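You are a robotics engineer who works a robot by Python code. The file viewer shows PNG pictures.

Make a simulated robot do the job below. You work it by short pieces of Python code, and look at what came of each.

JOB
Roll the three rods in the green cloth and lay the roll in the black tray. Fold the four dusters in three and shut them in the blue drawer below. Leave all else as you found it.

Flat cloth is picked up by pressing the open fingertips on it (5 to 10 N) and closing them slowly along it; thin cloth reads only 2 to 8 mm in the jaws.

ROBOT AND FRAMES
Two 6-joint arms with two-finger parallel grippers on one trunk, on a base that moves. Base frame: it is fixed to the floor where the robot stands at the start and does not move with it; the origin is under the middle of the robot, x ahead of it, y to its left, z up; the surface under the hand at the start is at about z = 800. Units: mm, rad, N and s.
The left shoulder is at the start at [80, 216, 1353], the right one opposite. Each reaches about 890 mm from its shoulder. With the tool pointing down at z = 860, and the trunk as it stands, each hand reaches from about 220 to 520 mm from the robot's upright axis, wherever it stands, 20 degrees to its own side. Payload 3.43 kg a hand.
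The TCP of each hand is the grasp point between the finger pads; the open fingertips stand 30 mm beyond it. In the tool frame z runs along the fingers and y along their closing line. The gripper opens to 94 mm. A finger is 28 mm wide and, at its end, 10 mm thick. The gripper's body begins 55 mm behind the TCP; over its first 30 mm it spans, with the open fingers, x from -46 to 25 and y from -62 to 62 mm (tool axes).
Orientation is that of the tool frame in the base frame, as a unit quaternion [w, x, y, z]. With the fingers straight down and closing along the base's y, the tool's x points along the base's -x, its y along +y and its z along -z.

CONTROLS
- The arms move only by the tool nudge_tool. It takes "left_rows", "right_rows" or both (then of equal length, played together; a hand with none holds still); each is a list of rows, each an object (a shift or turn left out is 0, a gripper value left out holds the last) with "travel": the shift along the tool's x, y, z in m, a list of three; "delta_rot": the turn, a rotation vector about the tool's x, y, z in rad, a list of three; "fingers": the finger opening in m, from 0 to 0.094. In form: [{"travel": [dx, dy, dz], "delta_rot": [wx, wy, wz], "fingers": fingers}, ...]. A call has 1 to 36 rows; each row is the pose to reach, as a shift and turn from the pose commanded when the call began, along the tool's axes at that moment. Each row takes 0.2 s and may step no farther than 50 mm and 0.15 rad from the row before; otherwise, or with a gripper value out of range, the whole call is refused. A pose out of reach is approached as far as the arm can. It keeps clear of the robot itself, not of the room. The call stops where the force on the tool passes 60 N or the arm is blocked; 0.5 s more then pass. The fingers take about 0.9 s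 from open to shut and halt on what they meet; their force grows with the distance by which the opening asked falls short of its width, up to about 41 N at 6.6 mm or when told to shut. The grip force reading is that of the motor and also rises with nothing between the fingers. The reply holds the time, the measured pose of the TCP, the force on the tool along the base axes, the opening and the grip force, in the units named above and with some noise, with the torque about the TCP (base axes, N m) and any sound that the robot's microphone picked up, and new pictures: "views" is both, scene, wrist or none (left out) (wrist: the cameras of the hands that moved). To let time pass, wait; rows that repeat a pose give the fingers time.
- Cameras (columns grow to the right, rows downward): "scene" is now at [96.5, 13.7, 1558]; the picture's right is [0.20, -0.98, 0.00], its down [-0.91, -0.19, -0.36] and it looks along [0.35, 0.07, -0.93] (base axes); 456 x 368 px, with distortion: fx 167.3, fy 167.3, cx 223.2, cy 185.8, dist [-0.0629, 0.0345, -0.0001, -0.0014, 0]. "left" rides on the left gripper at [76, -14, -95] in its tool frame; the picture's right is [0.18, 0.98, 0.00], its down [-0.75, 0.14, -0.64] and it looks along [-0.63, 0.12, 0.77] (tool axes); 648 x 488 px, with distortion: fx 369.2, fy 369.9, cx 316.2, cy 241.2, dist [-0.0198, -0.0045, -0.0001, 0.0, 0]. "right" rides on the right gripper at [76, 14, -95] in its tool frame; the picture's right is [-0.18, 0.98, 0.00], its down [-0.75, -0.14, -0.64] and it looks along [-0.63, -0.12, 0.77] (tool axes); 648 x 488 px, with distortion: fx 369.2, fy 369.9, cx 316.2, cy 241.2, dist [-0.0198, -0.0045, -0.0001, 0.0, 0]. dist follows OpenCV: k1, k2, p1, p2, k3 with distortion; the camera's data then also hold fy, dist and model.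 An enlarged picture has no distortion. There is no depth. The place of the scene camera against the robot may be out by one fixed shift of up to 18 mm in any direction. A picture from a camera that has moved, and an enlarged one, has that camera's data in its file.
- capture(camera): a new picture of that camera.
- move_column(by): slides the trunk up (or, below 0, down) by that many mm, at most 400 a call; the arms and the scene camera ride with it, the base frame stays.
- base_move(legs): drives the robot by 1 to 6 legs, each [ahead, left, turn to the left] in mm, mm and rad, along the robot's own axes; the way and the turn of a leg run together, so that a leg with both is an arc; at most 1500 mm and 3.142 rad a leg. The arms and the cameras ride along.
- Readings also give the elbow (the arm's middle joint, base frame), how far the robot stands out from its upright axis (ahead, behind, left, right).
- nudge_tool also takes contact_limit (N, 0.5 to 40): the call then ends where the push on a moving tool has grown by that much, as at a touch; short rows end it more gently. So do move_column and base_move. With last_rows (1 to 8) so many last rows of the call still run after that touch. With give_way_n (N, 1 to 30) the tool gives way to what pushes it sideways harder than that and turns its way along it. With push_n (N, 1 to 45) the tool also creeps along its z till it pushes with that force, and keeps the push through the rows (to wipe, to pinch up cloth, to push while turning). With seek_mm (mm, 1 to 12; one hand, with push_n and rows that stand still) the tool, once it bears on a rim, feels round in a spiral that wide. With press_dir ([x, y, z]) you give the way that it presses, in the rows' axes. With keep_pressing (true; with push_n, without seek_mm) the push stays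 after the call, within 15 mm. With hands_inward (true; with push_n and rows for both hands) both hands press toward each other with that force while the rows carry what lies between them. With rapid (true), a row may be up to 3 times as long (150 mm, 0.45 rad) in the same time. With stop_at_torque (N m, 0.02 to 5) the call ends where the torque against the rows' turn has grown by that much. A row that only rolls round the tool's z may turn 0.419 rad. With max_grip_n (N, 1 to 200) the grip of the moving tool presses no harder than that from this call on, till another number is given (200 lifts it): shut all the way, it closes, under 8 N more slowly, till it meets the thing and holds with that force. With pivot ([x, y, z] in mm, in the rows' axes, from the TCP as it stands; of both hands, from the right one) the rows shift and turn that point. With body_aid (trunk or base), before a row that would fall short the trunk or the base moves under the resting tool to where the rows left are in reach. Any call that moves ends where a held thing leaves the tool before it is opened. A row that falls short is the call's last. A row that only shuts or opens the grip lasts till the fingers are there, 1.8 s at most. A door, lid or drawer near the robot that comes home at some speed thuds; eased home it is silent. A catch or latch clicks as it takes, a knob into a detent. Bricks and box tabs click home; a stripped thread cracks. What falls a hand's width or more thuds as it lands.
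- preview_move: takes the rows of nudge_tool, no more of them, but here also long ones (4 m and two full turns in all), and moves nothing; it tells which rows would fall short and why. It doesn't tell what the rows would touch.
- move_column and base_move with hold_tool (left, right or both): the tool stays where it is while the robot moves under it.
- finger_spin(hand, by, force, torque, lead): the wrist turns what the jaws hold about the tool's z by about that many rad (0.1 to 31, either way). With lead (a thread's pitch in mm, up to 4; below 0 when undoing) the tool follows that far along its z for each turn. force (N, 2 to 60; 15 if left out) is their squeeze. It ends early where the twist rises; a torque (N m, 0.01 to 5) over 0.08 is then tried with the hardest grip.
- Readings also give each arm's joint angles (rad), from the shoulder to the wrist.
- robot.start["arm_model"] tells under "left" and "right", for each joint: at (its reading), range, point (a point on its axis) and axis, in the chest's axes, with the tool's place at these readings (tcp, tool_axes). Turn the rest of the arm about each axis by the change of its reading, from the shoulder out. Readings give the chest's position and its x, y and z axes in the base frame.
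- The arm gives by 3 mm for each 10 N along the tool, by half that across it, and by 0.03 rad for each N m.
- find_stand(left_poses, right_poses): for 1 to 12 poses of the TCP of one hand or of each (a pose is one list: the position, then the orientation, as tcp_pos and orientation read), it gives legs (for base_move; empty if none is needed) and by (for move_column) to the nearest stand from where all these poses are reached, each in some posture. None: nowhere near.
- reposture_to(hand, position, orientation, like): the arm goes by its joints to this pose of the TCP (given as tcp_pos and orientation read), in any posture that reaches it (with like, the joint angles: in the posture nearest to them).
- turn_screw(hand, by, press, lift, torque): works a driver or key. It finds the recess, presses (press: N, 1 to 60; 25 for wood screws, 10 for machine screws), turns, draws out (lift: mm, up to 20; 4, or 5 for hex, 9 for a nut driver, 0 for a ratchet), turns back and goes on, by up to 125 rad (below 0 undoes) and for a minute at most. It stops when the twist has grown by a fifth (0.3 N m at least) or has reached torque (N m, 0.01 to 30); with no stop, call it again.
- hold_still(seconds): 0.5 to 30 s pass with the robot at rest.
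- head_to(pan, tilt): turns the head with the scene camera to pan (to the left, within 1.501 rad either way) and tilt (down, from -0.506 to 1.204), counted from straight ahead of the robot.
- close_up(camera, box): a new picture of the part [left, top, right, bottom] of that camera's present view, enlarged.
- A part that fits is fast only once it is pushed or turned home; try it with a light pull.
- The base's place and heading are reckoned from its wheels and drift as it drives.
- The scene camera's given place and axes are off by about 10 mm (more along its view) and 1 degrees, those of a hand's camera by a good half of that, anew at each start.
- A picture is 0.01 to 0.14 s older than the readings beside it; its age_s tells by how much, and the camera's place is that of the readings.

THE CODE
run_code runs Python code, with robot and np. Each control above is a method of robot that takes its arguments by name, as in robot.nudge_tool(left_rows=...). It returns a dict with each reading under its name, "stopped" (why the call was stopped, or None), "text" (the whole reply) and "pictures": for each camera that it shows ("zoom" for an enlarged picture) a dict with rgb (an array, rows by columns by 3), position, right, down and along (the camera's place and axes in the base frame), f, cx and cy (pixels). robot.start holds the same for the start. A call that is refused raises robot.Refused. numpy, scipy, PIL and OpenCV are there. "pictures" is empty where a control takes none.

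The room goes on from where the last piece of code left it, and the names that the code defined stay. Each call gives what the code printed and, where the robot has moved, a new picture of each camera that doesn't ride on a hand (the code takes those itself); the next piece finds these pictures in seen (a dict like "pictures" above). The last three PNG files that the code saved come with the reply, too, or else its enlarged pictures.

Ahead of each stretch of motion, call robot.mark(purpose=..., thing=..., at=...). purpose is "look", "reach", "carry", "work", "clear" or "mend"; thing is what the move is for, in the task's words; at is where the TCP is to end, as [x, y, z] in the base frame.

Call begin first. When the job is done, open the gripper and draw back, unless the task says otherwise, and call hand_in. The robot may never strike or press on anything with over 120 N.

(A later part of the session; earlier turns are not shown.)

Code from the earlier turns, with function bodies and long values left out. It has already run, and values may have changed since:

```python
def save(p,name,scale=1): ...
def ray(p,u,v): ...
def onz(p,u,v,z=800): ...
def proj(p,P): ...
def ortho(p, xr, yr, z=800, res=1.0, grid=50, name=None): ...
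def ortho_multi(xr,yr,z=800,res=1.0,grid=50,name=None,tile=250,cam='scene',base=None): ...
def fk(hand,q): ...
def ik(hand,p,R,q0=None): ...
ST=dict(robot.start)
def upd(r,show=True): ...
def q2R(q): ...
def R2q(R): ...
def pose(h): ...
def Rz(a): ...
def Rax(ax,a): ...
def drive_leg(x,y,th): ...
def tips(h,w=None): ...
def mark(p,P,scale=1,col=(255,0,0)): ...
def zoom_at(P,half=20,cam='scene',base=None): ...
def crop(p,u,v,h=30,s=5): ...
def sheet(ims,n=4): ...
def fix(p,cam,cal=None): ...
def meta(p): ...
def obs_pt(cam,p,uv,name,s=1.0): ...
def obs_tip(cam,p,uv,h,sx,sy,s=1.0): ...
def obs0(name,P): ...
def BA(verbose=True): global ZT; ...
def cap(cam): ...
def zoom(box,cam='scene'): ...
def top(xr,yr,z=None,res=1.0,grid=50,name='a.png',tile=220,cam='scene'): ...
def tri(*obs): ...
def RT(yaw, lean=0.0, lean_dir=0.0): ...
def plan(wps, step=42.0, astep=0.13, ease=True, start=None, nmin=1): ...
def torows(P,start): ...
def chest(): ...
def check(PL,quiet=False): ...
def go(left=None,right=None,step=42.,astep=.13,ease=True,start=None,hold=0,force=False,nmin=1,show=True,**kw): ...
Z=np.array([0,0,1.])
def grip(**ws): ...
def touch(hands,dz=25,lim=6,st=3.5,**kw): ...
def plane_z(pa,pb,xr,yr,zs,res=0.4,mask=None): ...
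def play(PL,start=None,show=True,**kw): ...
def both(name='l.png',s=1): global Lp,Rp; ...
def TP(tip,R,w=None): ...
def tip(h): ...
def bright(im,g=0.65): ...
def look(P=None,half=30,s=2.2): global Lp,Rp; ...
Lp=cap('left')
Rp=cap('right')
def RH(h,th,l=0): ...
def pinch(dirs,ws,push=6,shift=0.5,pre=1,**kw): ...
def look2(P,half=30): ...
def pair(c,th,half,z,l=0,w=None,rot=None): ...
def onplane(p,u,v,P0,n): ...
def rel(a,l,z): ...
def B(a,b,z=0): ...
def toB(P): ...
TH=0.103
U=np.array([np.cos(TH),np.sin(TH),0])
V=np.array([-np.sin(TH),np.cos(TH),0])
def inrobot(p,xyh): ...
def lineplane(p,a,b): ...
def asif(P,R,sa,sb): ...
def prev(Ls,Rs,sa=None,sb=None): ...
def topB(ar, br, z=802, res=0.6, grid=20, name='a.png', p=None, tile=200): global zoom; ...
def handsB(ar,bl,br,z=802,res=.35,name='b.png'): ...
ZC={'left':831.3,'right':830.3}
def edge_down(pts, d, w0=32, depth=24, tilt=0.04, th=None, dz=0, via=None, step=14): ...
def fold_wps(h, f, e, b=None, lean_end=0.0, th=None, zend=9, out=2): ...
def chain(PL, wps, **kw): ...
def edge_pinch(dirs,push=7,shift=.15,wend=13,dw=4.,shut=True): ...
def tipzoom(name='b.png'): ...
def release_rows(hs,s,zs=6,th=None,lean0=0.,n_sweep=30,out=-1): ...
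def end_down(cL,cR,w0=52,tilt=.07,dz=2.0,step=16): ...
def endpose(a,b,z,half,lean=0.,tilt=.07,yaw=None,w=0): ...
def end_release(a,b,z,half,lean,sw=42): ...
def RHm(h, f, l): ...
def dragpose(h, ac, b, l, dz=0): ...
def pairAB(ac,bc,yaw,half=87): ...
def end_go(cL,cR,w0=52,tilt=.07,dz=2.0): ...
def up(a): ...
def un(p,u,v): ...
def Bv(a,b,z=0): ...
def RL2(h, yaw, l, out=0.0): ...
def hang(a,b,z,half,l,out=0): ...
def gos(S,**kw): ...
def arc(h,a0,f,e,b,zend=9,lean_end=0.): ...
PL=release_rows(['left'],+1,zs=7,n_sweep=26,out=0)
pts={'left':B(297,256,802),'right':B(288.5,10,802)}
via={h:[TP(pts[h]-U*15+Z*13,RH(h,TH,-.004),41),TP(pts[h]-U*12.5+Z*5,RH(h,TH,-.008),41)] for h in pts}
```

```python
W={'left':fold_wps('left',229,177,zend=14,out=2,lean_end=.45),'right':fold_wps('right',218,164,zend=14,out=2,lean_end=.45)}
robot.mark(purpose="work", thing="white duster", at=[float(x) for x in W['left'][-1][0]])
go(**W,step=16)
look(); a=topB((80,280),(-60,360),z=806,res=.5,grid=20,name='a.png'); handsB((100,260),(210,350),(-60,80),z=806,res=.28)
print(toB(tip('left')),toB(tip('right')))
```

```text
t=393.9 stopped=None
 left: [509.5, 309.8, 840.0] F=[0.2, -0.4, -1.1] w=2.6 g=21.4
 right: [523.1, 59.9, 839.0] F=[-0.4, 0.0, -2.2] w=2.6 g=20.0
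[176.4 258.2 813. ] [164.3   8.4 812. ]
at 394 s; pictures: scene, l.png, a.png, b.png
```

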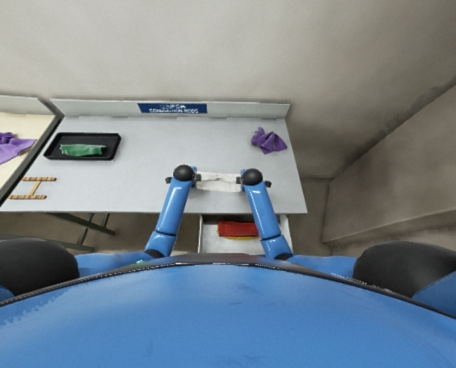

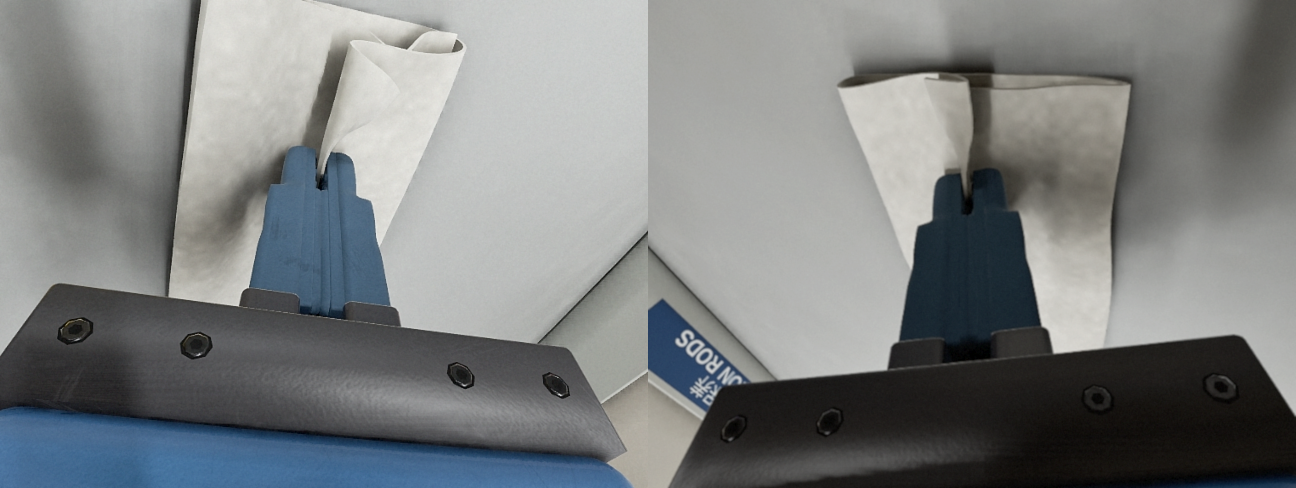

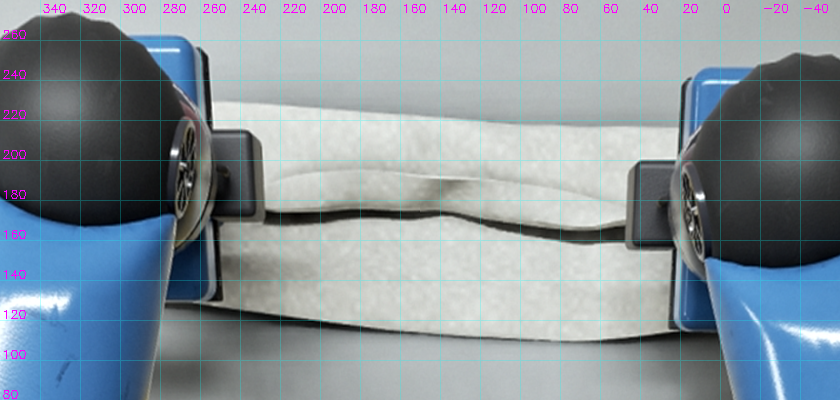

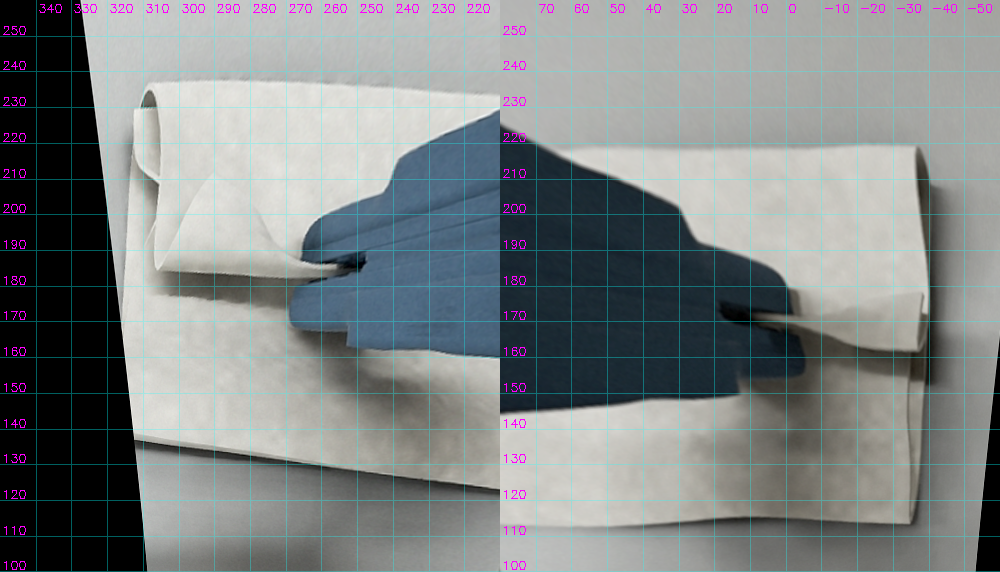

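```python
PL=release_rows(['left','right'],-1,zs=10.5,lean0=.45,n_sweep=34,out=0)
robot.mark(purpose="clear", thing="white duster", at=[float(x) for x in PL['left'][-1][0]])
print(check(PL)); play(PL)
look(); a=topB((80,280),(-60,360),z=806,res=.5,grid=20,name='a.png'); handsB((100,260),(210,350),(-60,80),z=806,res=.28)
print(toB(tip('left')),toB(tip('right')))
```

```text
True
t=396.2 stopped=None
 left: [465.7, 305.4, 857.4] F=[0.1, -0.4, -0.8] w=38.6 g=0.1
 right: [477.8, 55.0, 857.6] F=[-2.2, 0.6, -1.8] w=39.0 g=0.0
[119.5 258.5 827.4] [105.7   8.3 827.6]
at 396 s; pictures: scene, l.png, a.png, b.png
```

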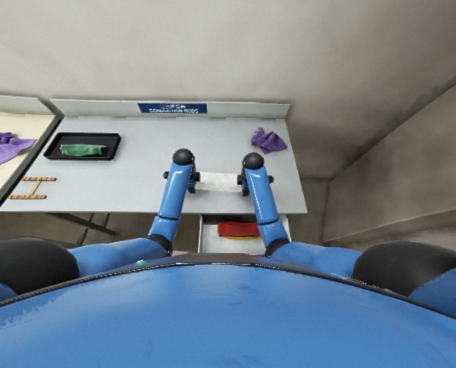

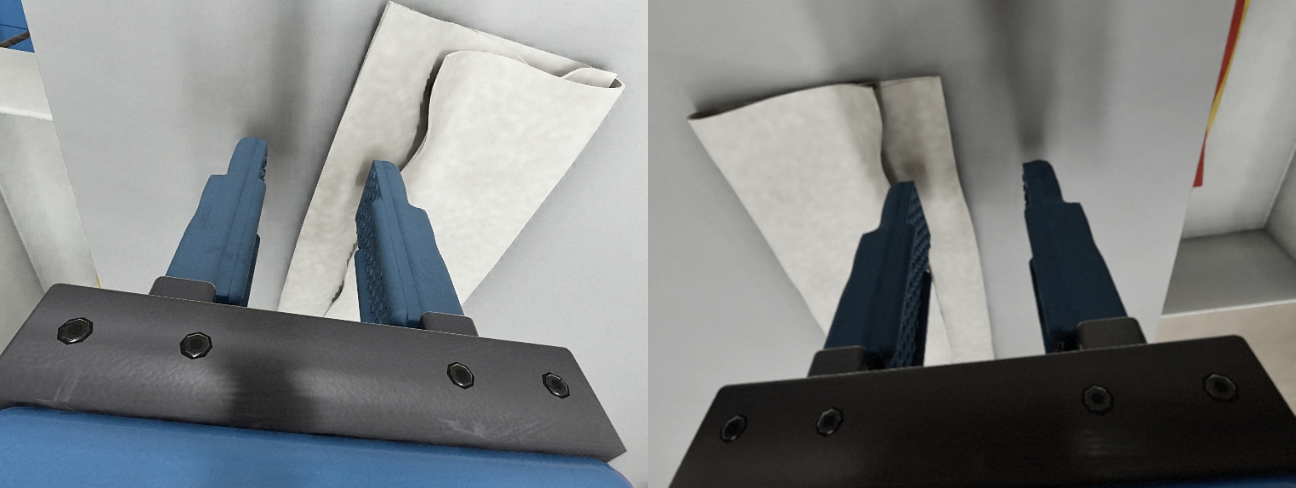

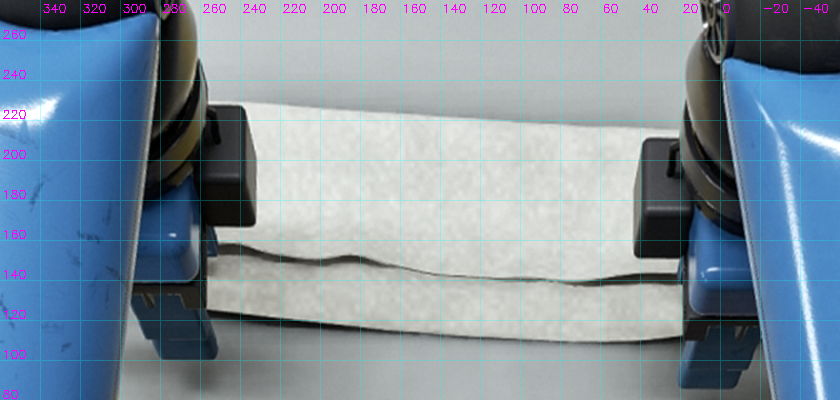

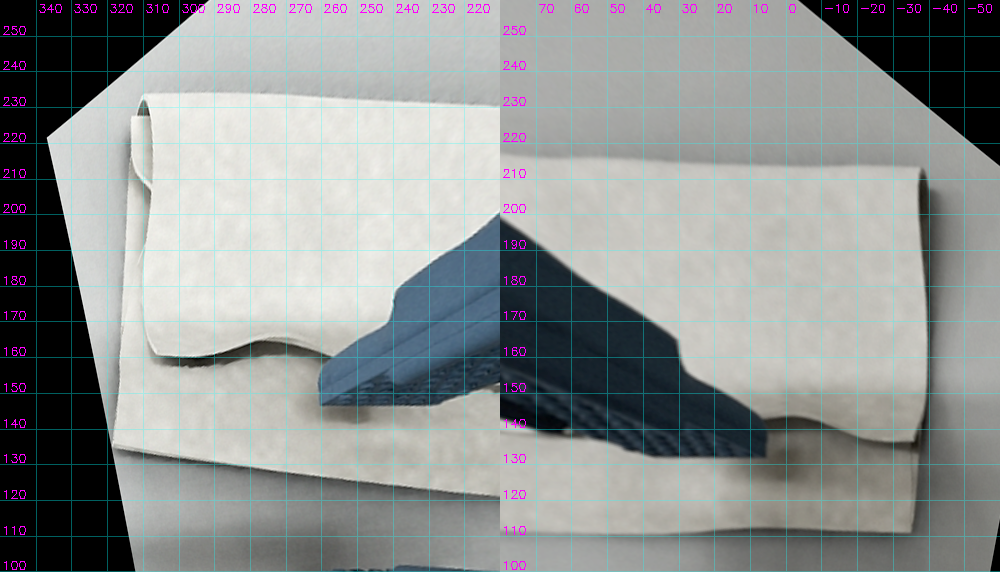

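```python
robot.mark(purpose="reach", thing="white duster", at=[float(x) for x in B(188,296,834)])
dS,thS,W=end_go(B(188,296,802),B(167,-19.5,802))
look(); handsB((100,250),(230,360),(-80,50),z=804,res=.27,name='c.png')
go(**W,step=8)
edge_pinch({'left':-dS,'right':dS},push=7,shift=.5,wend=14,shut=False)
look(); tipzoom('b.png')
print(toB(tip('left')),toB(tip('right')),ST['left_grip_width'],ST['right_grip_width'])
```

```text
t=400.4 stopped=None
 left: [529.6, 351.9, 833.5] F=[0.2, -0.4, 0.9] w=51.6 g=0.1
 right: [542.2, 31.8, 833.3] F=[-1.5, 1.6, -0.2] w=52.1 g=0.0
  >> ['stopped in row 13 (right hand): the held thing left the tool; the commanded pose is now the measured one']
[187.3 278.1 803.2] [ 1.701e+02 -6.000e-01  8.022e+02] 13.1 13.4
at 403 s; pictures: scene, c.png, l.png, b.png
```

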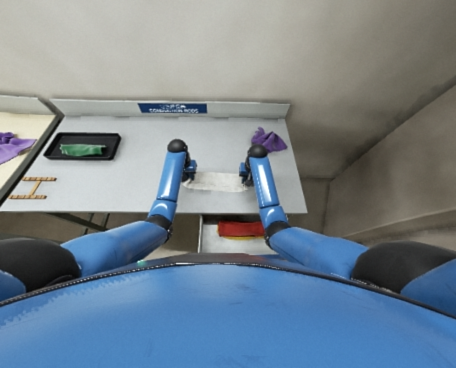

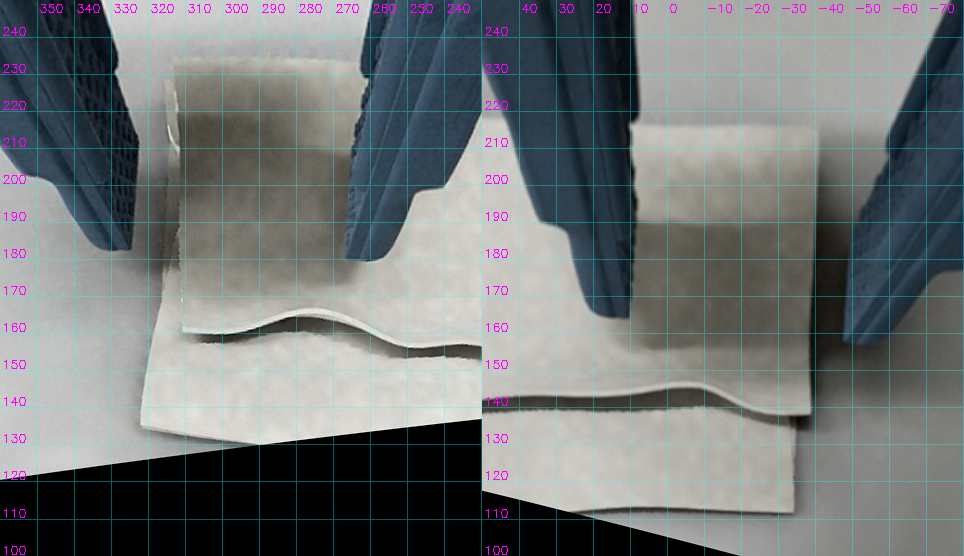

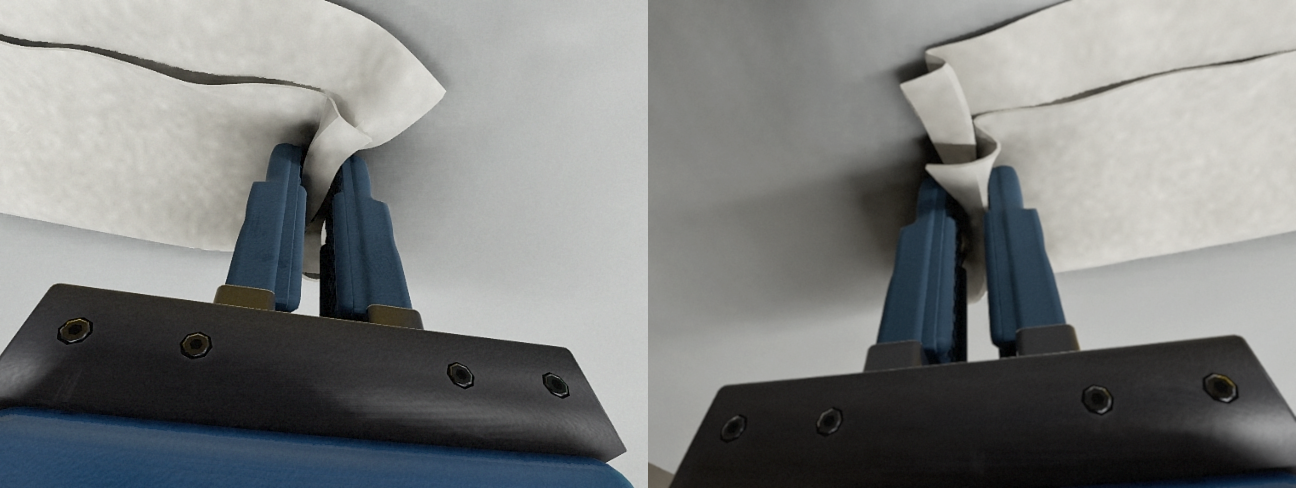

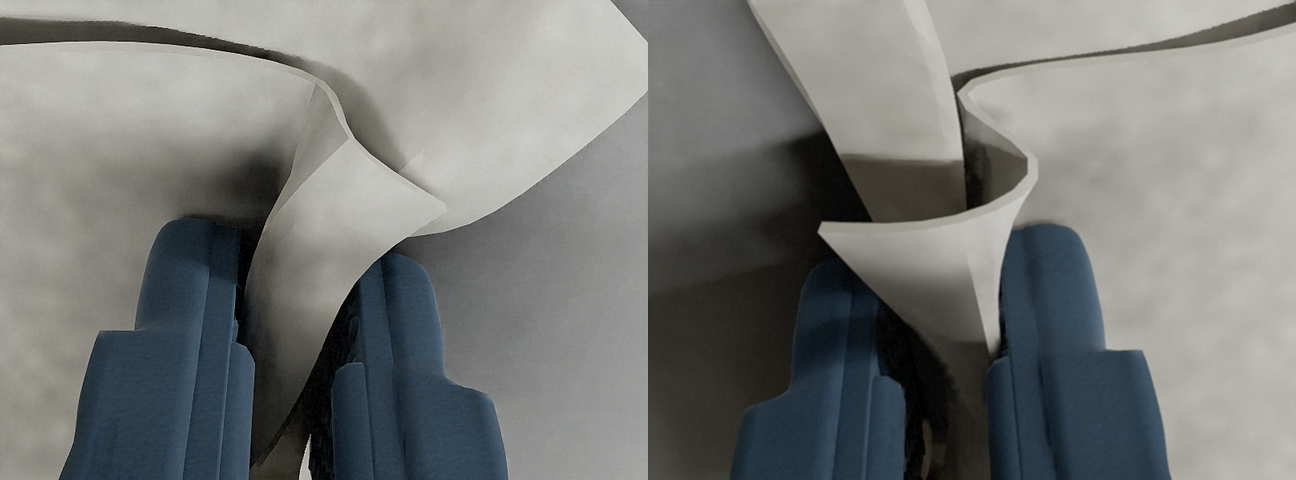

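```python
grip(left=0,right=0,max_grip_n=35)
pL,RL=pose('left'); pR,RR=pose('right')
robot.mark(purpose="carry", thing="white duster", at=[float(x) for x in B(-40,140,700)])
go(left=[(pL+Z*35+dS*3,RL,0)],right=[(pR+Z*35-dS*3,RR,0)],step=16)
look(); z=zoom([170,145,265,210]); save(z['rgb'],'a.png',1.8)
print(toB(tip('left')),toB(tip('right')))
```

```text
t=404.4 stopped=None
 left: [531.0, 334.4, 833.7] F=[-0.6, 0.9, 1.3] w=6.6 g=35.8
 right: [542.6, 50.7, 832.1] F=[-0.7, 0.5, 1.8] w=6.9 g=35.0
t=405.6 stopped=None
 left: [530.9, 337.4, 866.9] F=[0.4, -1.3, -1.6] w=6.3 g=34.3
 right: [543.0, 47.7, 866.0] F=[-1.3, 2.8, -1.3] w=6.8 g=35.1
[187.7 281.3 837. ] [170.   -3.3 836.1]
at 406 s; pictures: scene, l.png, a.png
```

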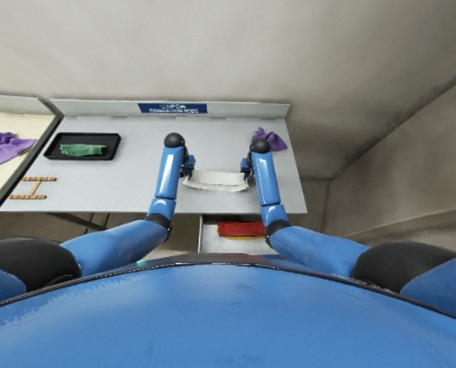

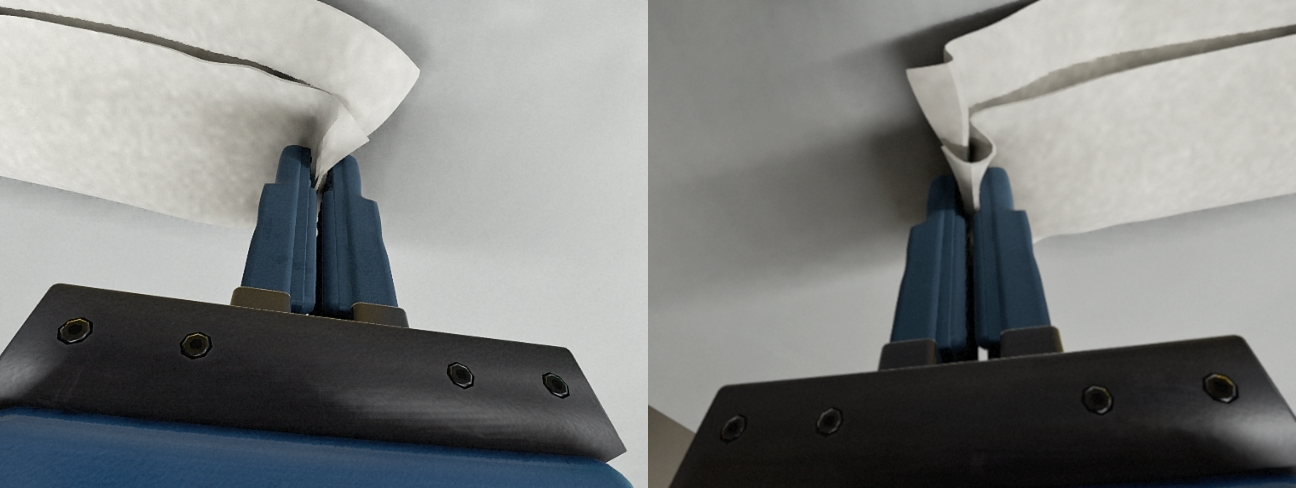

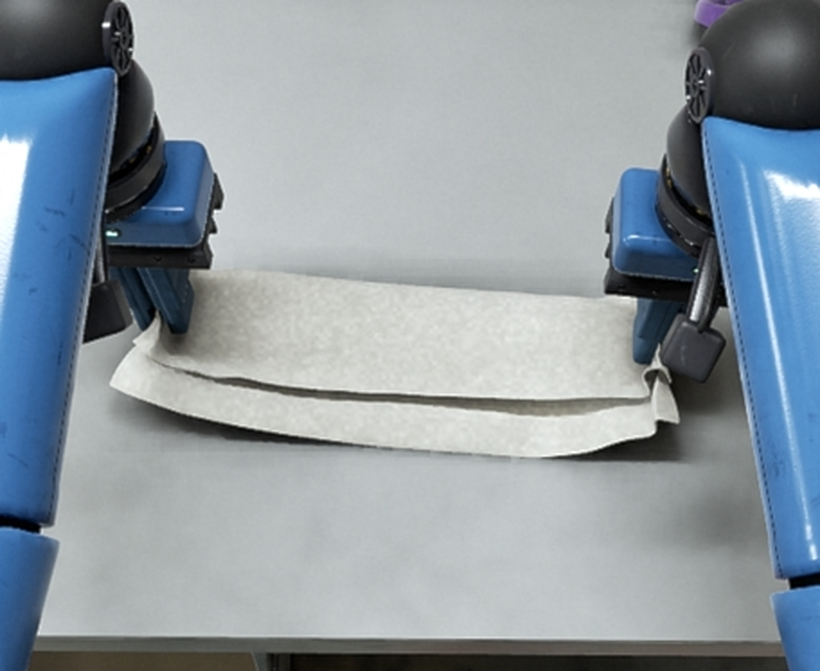

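```python
half=np.linalg.norm((tip('left')-tip('right'))[:2])/2+.8; print(half)
S=[endpose(60,115,848,half,0.03,yaw=TH-.02),endpose(-55,50,846,half,0.05),endpose(-78,6,795,half,0.08,tilt=.04),endpose(-58,5,735,half,0.15,tilt=.03),endpose(-43,5,708,half,0.16,tilt=.03)]
gos(S,step=30)
look()
z=zoom([185,200,300,265]); save(bright(z['rgb'],.8),'b.png',1.8)
```

```text
143.40518268135364
t=409.4 stopped=None
 left: [310.4, 179.5, 737.2] F=[-0.8, -2.0, -0.4] w=6.3 g=34.9
 right: [339.8, -107.4, 739.1] F=[-1.1, 2.2, -0.8] w=6.8 g=34.5
at 409 s; pictures: scene, l.png, b.png
```

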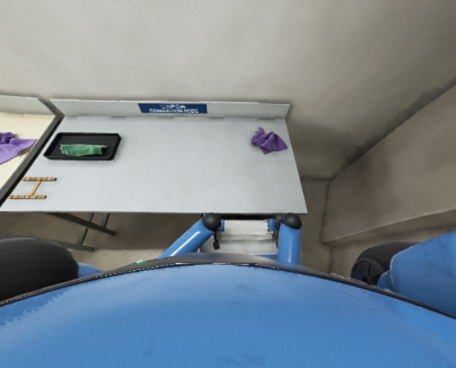

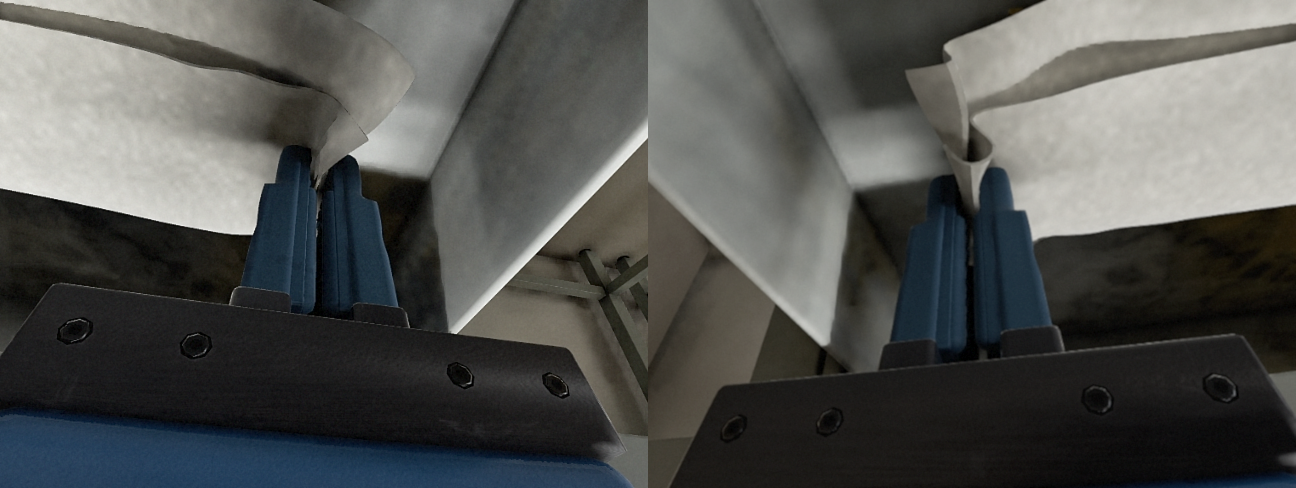

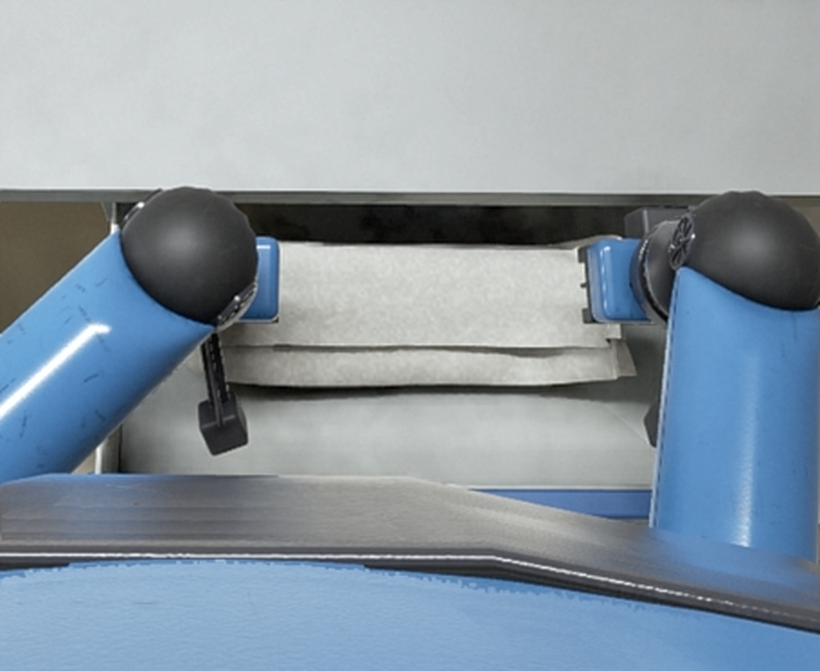

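```python
for p,pts_,wall in((Lp,[(640,143),(560,225),(470,318)],220),(Rp,[(652-648,185),(740-648,270),(820-648,345)],-211)):
    print([toB(onplane(p,u,v,B(0,wall,0),V)).round() for u,v in pts_], [toB(onplane(p,u,v,B(0,wall+np.sign(wall)*10,0),V)).round() for u,v in pts_])
print([toB(onz(Lp,u,v,645)).round() for u,v in[(520,5),(480,80),(432,178)]],[toB(onz(Rp,u-648,v,645)).round() for u,v in[(750,10),(800,100),(855,190)]])
```

```text
[array([-100.,  220.,  740.]), array([-70., 220., 740.]), array([-15., 220., 740.])] [array([-95., 230., 730.]), array([-62., 230., 730.]), array([  0., 230., 731.])]
[array([ -97., -211.,  744.]), array([ -62., -211.,  744.]), array([  -8., -211.,  744.])] [array([ -92., -221.,  735.]), array([ -53., -221.,  735.]), array([   8., -221.,  735.])]
[array([-101.,  219.,  645.]), array([-69., 218., 645.]), array([-10., 220., 645.])] [array([-106., -216.,  645.]), array([ -67., -215.,  645.]), array([  -8., -211.,  645.])]
at 409 s; pictures: none, as the robot has not moved
```

```python
gos([endpose(-41,5,688,half,0.16,tilt=.03),endpose(-39,5,671,half,0.16,tilt=.02)],step=12)
robot.mark(purpose="clear", thing="white duster", at=[float(x) for x in B(-55,170,745)])
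seq=[(1,1,14,.02),(6,2,26,.01),(12,3,34,0),(19,4,36,0),(26,6,36,0),(29,20,36,0)]
S=[endpose(-39,5,671+dz,half+u,.16,t,w=w) for u,dz,w,t in seq]
PL={h:[s[h] for s in S] for h in('left','right')}
S=[endpose(-56,5,735,half+22,.16,0,w=38)]
PL=chain(PL,{h:[s[h] for s in S] for h in PL},step=25)
print(check(PL)); play(PL)
look()
z=zoom([185,200,300,265]); save(bright(z['rgb'],.8),'b.png',1.8)
```

```text
t=410.9 stopped=None
 left: [314.7, 179.6, 701.0] F=[-1.1, -0.3, 0.6] w=6.3 g=34.4
 right: [343.9, -106.9, 700.4] F=[-1.2, 0.9, 0.0] w=6.8 g=34.3
True
t=413.1 stopped=None
 left: [299.0, 201.3, 754.5] F=[-0.9, 0.3, -0.6] w=37.2 g=0.0
 right: [336.9, -132.4, 747.9] F=[-1.5, 1.5, -2.0] w=37.2 g=0.0
  >> ["right hand out of reach, approached as far as the arm can: row 8 (row 8: the arm would meet the robot's body; short by 7.0 mm and 0.0 rad)"]
at 413 s; pictures: scene, l.png, b.png
```

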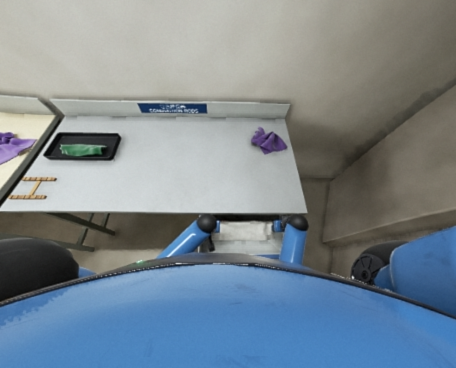

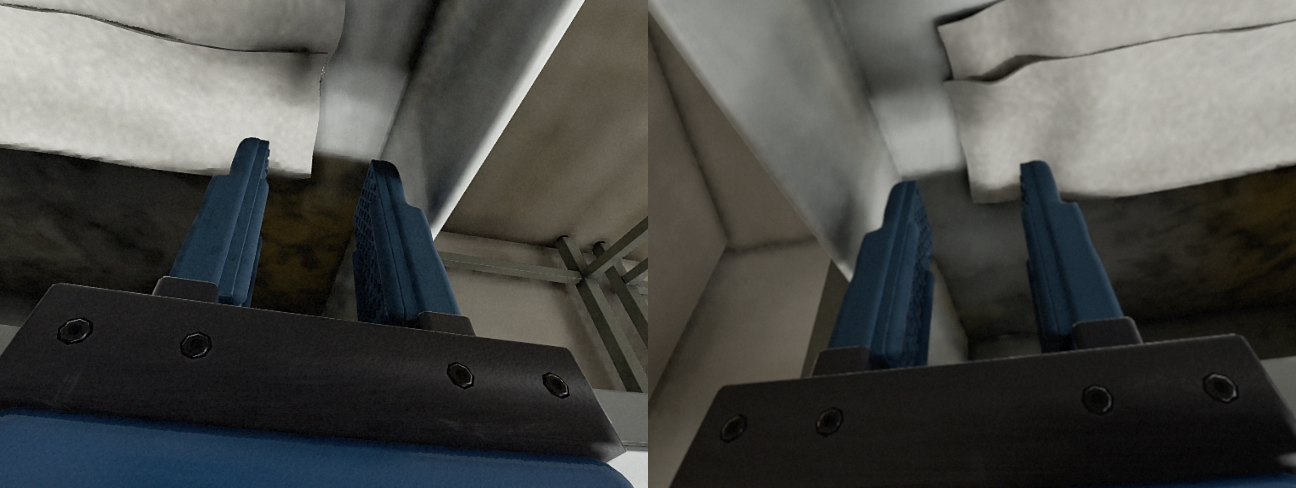

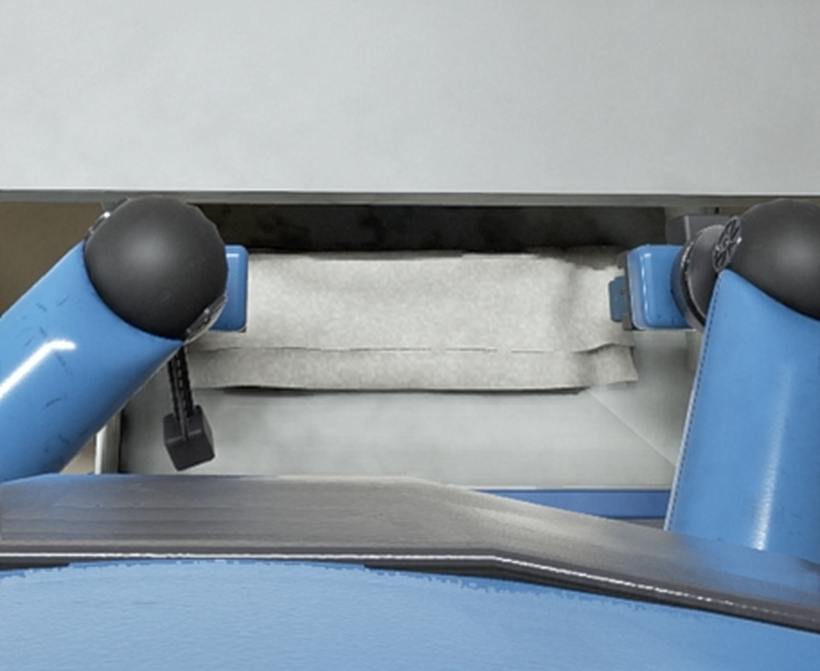

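```python
def dragT(c,yaw,l,w=94,dz=0,h='right'):
    hv=np.array([np.cos(TH+yaw),np.sin(TH+yaw),0])
    return TP(B(c[0],c[1],ZC[h]-30+13*np.sin(l)+dz)+hv*13*np.cos(l),RT(TH+yaw,l,TH+yaw),w)
W={'left':[TP(B(-66,160,790),RT(TH,.12,TH),38),TP(B(-42,170,846),RT(TH+.1,.12,TH),38),TP(B(20,215,860),RT(TH+.2,.2,TH),40),TP(B(30,225,860),RT(TH+.25,.2,TH),40),TP(B(32,226,860),RT(TH+.25,.2,TH),40)],
   'right':[TP(B(-60,-128,790),RT(TH,.14,TH),38),TP(B(-38,-124,848),RT(TH,.18,TH),50),TP(B(200,-170,862),RT(TH+.2,.45,TH+.2),85),dragT((350,-185),.325,.6,94,40),dragT((368,-181),.325,.6,94,20)]}
print(prev([w[:2] for w in W['left']],[w[:2] for w in W['right']]))
robot.mark(purpose="reach", thing="purple duster", at=[float(x) for x in W['right'][-1][0]])
go(**W,step=40)
look(); a=topB((320,460),(-290,-70),z=802,res=.22,grid=10,name='a.png',p=Rp)
```

```text
every row is in reach
t=416.9 stopped=None
 left: [377.1, 262.8, 889.7] F=[-1.8, -0.5, -0.7] w=40.1 g=0.1
 right: [752.2, -107.0, 852.3] F=[-1.2, 1.6, -1.4] w=93.8 g=0.0
at 417 s; pictures: scene, l.png, a.png
```

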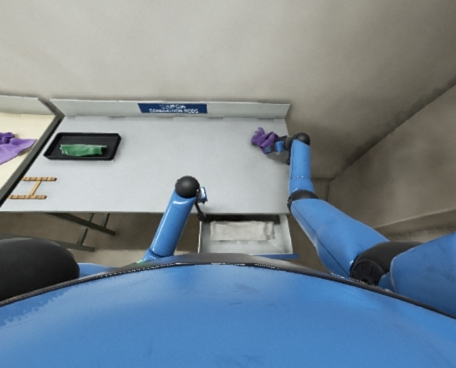

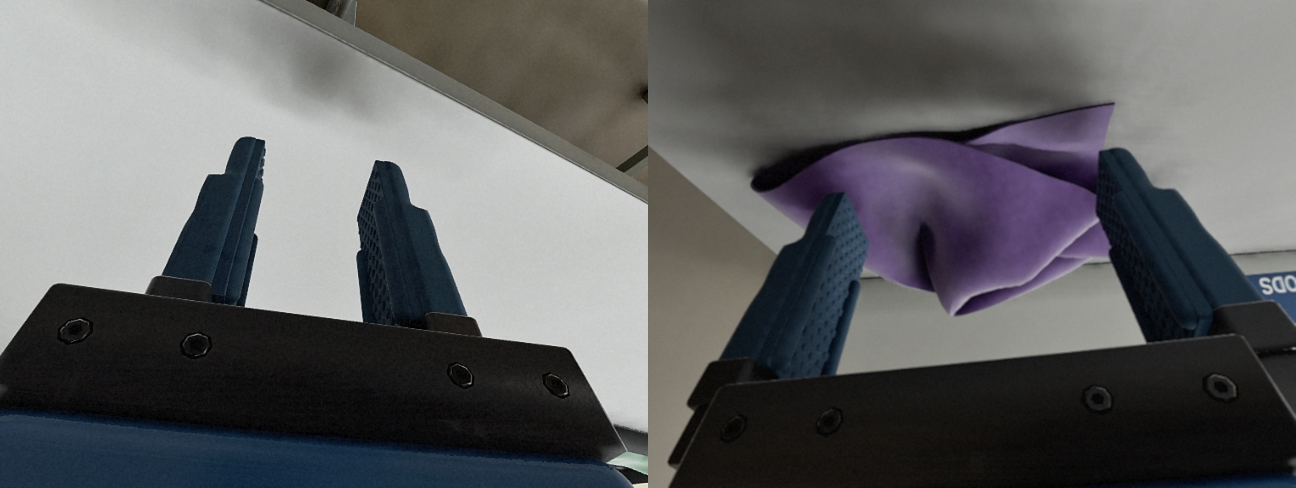

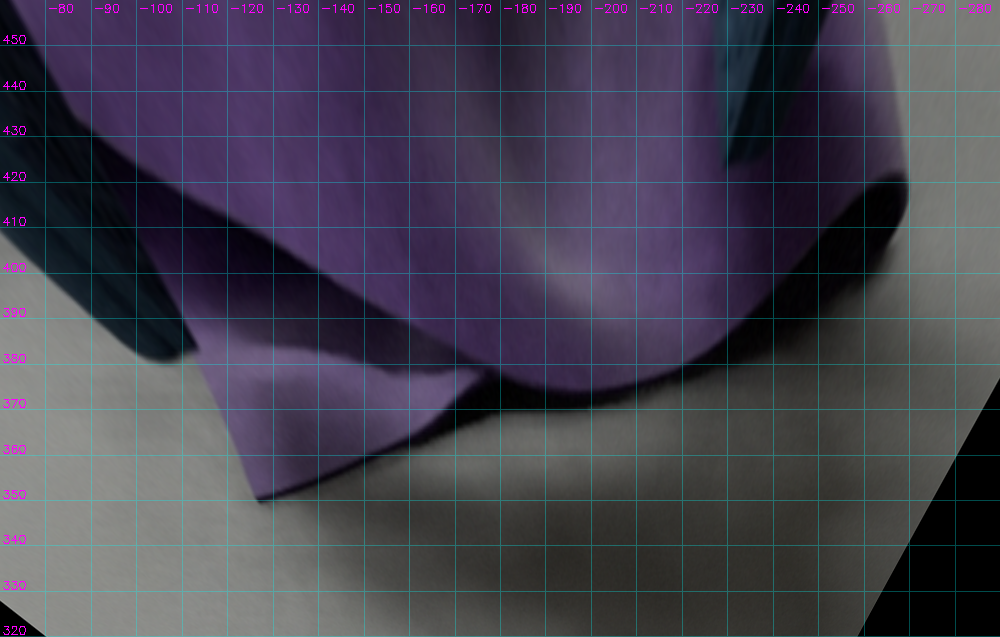

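```python
a=zoom([90,110,250,230],'right'); b=zoom([250,85,490,265],'right')
save(bright(np.hstack([up(b['rgb']),up(a['rgb'])]),.45),'a.png')
```

```text
at 417 s; pictures: a.png
```

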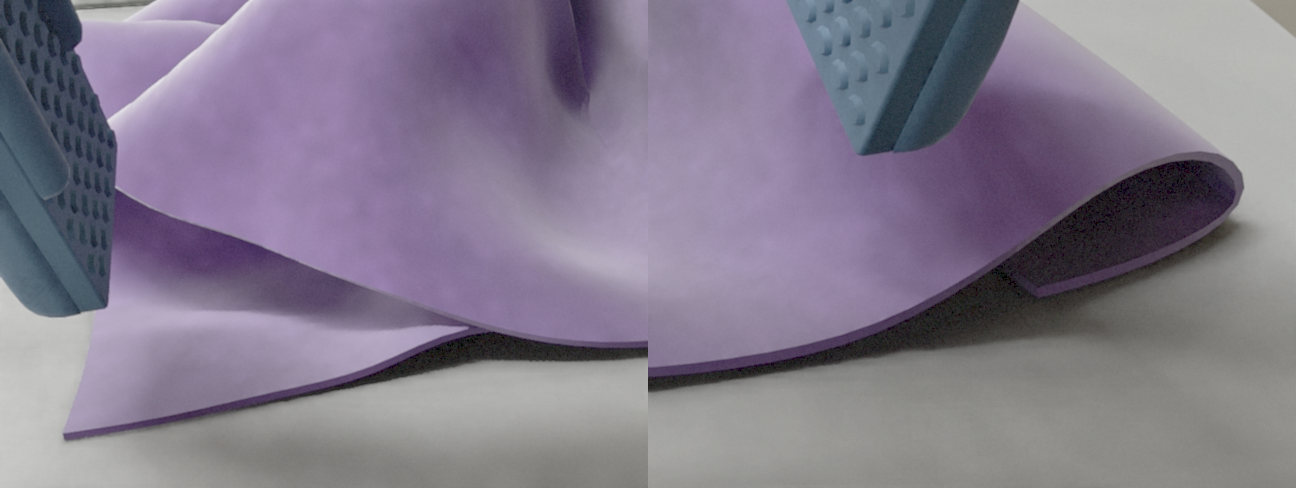

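```python
for q in [(1037,293),(1002,267),(1150,268),(1225,215),(850,345),(700,372)]: print(q,toB(onz(a,*un(a,q[0]-648,q[1]),802)).round())
for q in [(64,437),(200,412),(340,383),(88,360),(95,315)]: print(q,toB(onz(b,*un(b,q[0],q[1]),802)).round())
```

```text
(1037, 293) [ 389. -242.  802.]
(1002, 267) [ 395. -240.  802.]
(1150, 268) [ 394. -254.  802.]
(1225, 215) [ 406. -265.  802.]
(850, 345) [ 379. -223.  802.]
(700, 372) [ 374. -208.  802.]
(64, 437) [ 350. -126.  802.]
(200, 412) [ 356. -143.  802.]
(340, 383) [ 363. -161.  802.]
(88, 360) [ 368. -119.  802.]
(95, 315) [ 381. -113.  802.]
at 417 s; pictures: none, as the robot has not moved
```

```python
go(right=[dragT((375,-174),.288,.6,75,10),dragT((376,-173.5),.288,.6,75,3)],step=10,show=False)
PL={'right':[dragT((376,-173.5),.288,.6,75,dz) for dz in(1,0,0)]}
PL=chain(PL,{'right':[dragT((352,-85),.288,.5,75),dragT((285,5),.288,.33,75),dragT((140,62),.288,.08,75)]},step=22)
print(len(PL['right']),check(PL))
robot.mark(purpose="work", thing="purple duster", at=[float(x) for x in PL['right'][-1][0]])
play(PL,push_n=7)
look(); a=topB((60,400),(-160,200),z=803,res=.4,grid=20,name='a.png')
```

```text
21 True
t=422.8 stopped=None
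 left: [376.1, 262.8, 889.9] F=[-1.0, -0.6, -0.3] w=40.1 g=0.1
 right: [521.8, 118.6, 832.2] F=[2.7, 0.3, 13.1] w=74.7 g=0.1
at 423 s; pictures: scene, l.png, a.png
```

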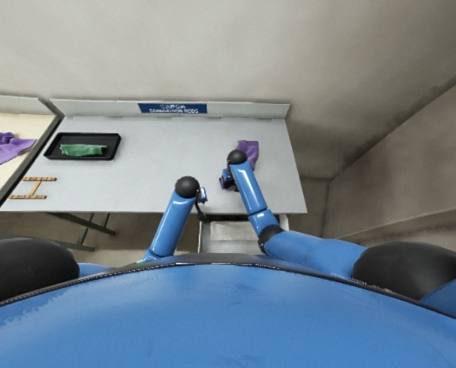

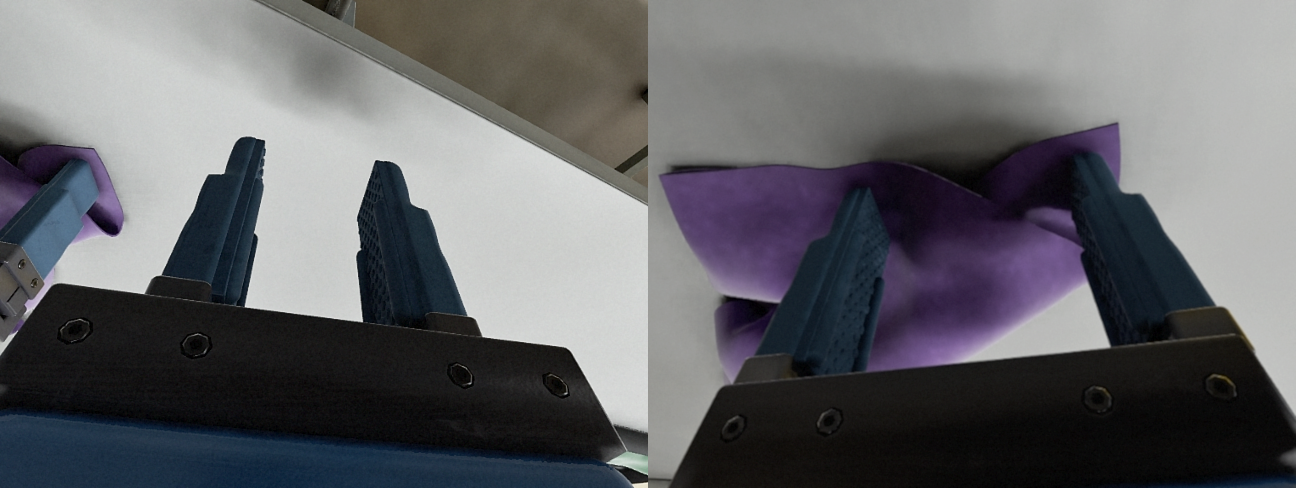

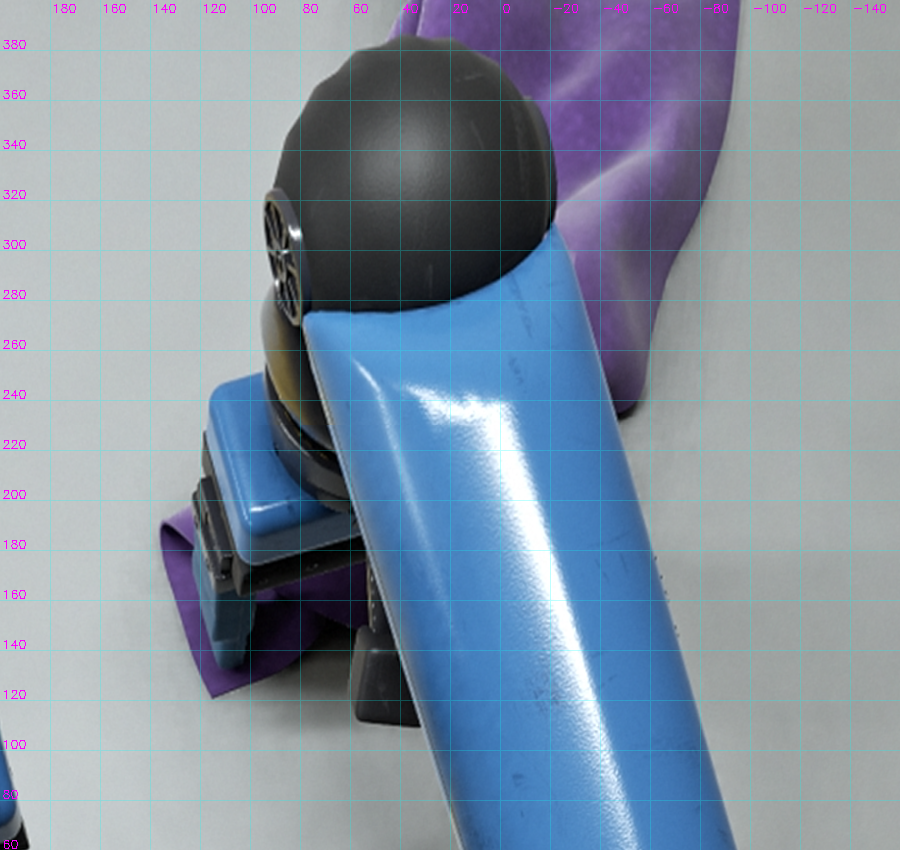

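```python
a=topB((100,250),(-90,150),z=802,res=.2,grid=10,name=None,p=Rp); save(bright(a,.6),'a.png')
a=zoom([0,110,160,260],'left'); save(bright(up(a['rgb']),.6),'b.png',1.3)
```

```text
at 423 s; pictures: a.png, b.png
```

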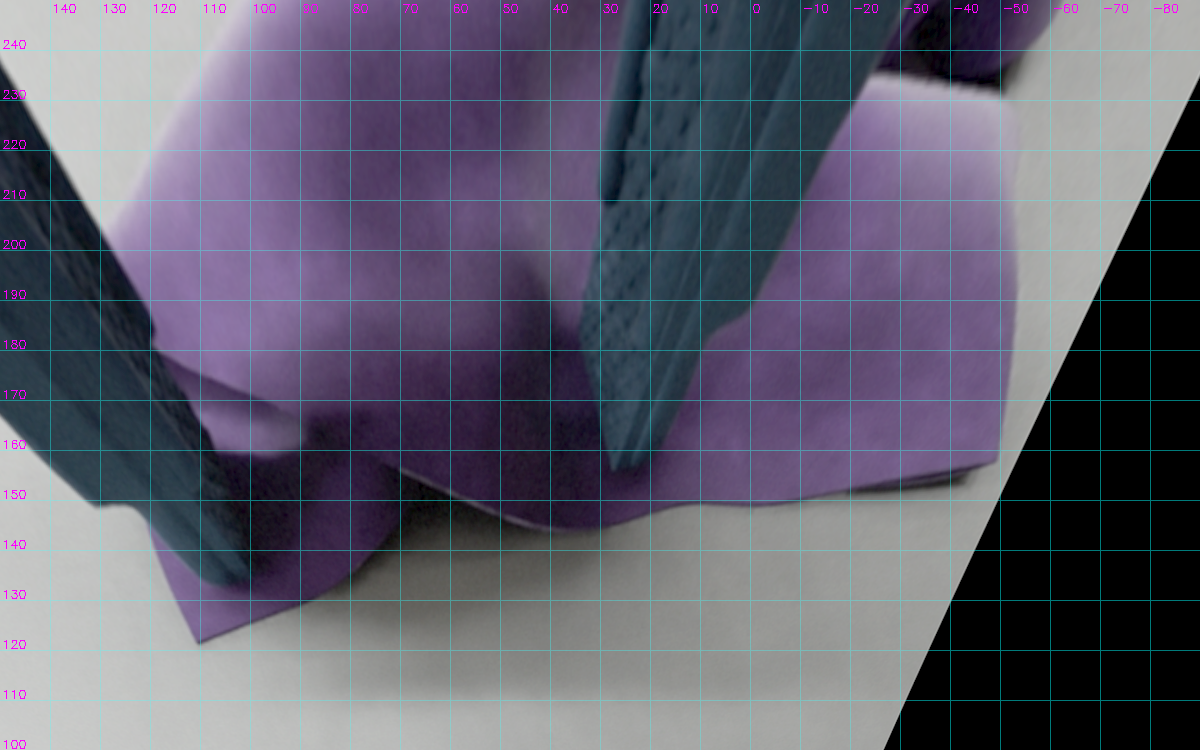

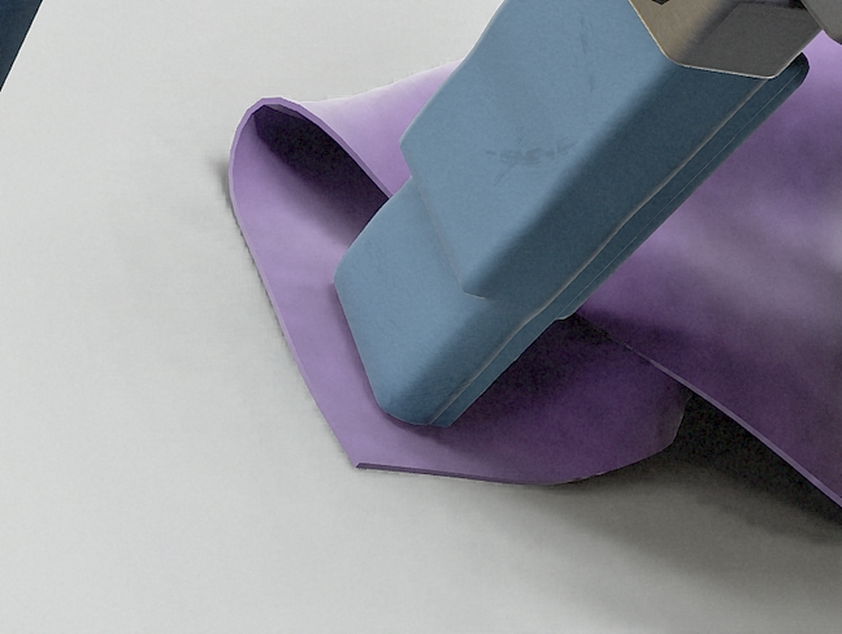

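```python
thP=TH+.17; dP=np.array([np.cos(thP),np.sin(thP),0]); e=B(150.5,-9.5,802); c=e+dP*13
t0=tip('right')
via={'right':[TP(t0+Z*14,RT(TH+.35,.06,TH+.288),73),TP(c*.6+t0*.4+Z*22,RT(TH+1.15,.02,TH),50),TP(c+Z*14,RH('right',thP,.008),40),TP(c+Z*5,RH('right',thP,.008),40)]}
robot.mark(purpose="reach", thing="purple duster", at=[float(x) for x in c+Z*30])
edge_down({'right':e},dP,w0=40,depth=33,tilt=.008,th=thP,via=via,step=14)
tipzoom('c.png')
edge_pinch({'right':dP},push=7,shift=.3,shut=False); grip(right=0,max_grip_n=20)
look(); a=topB((60,400),(-160,200),z=803,res=.4,grid=20,name='a.png')
```

```text
t=426.1 stopped=None
 left: [375.0, 262.9, 890.2] F=[-0.5, -0.1, -0.6] w=40.1 g=0.1
 right: [534.4, 43.9, 830.5] F=[-0.8, -0.2, 12.0] w=40.7 g=0.0
t=429.4 stopped=None
 left: [376.3, 263.3, 889.7] F=[-0.8, 0.3, -0.3] w=40.1 g=0.0
 right: [543.0, 46.7, 831.0] F=[-2.0, 2.6, 7.7] w=2.0 g=17.1
at 430 s; pictures: scene, c.png, l.png, a.png
```

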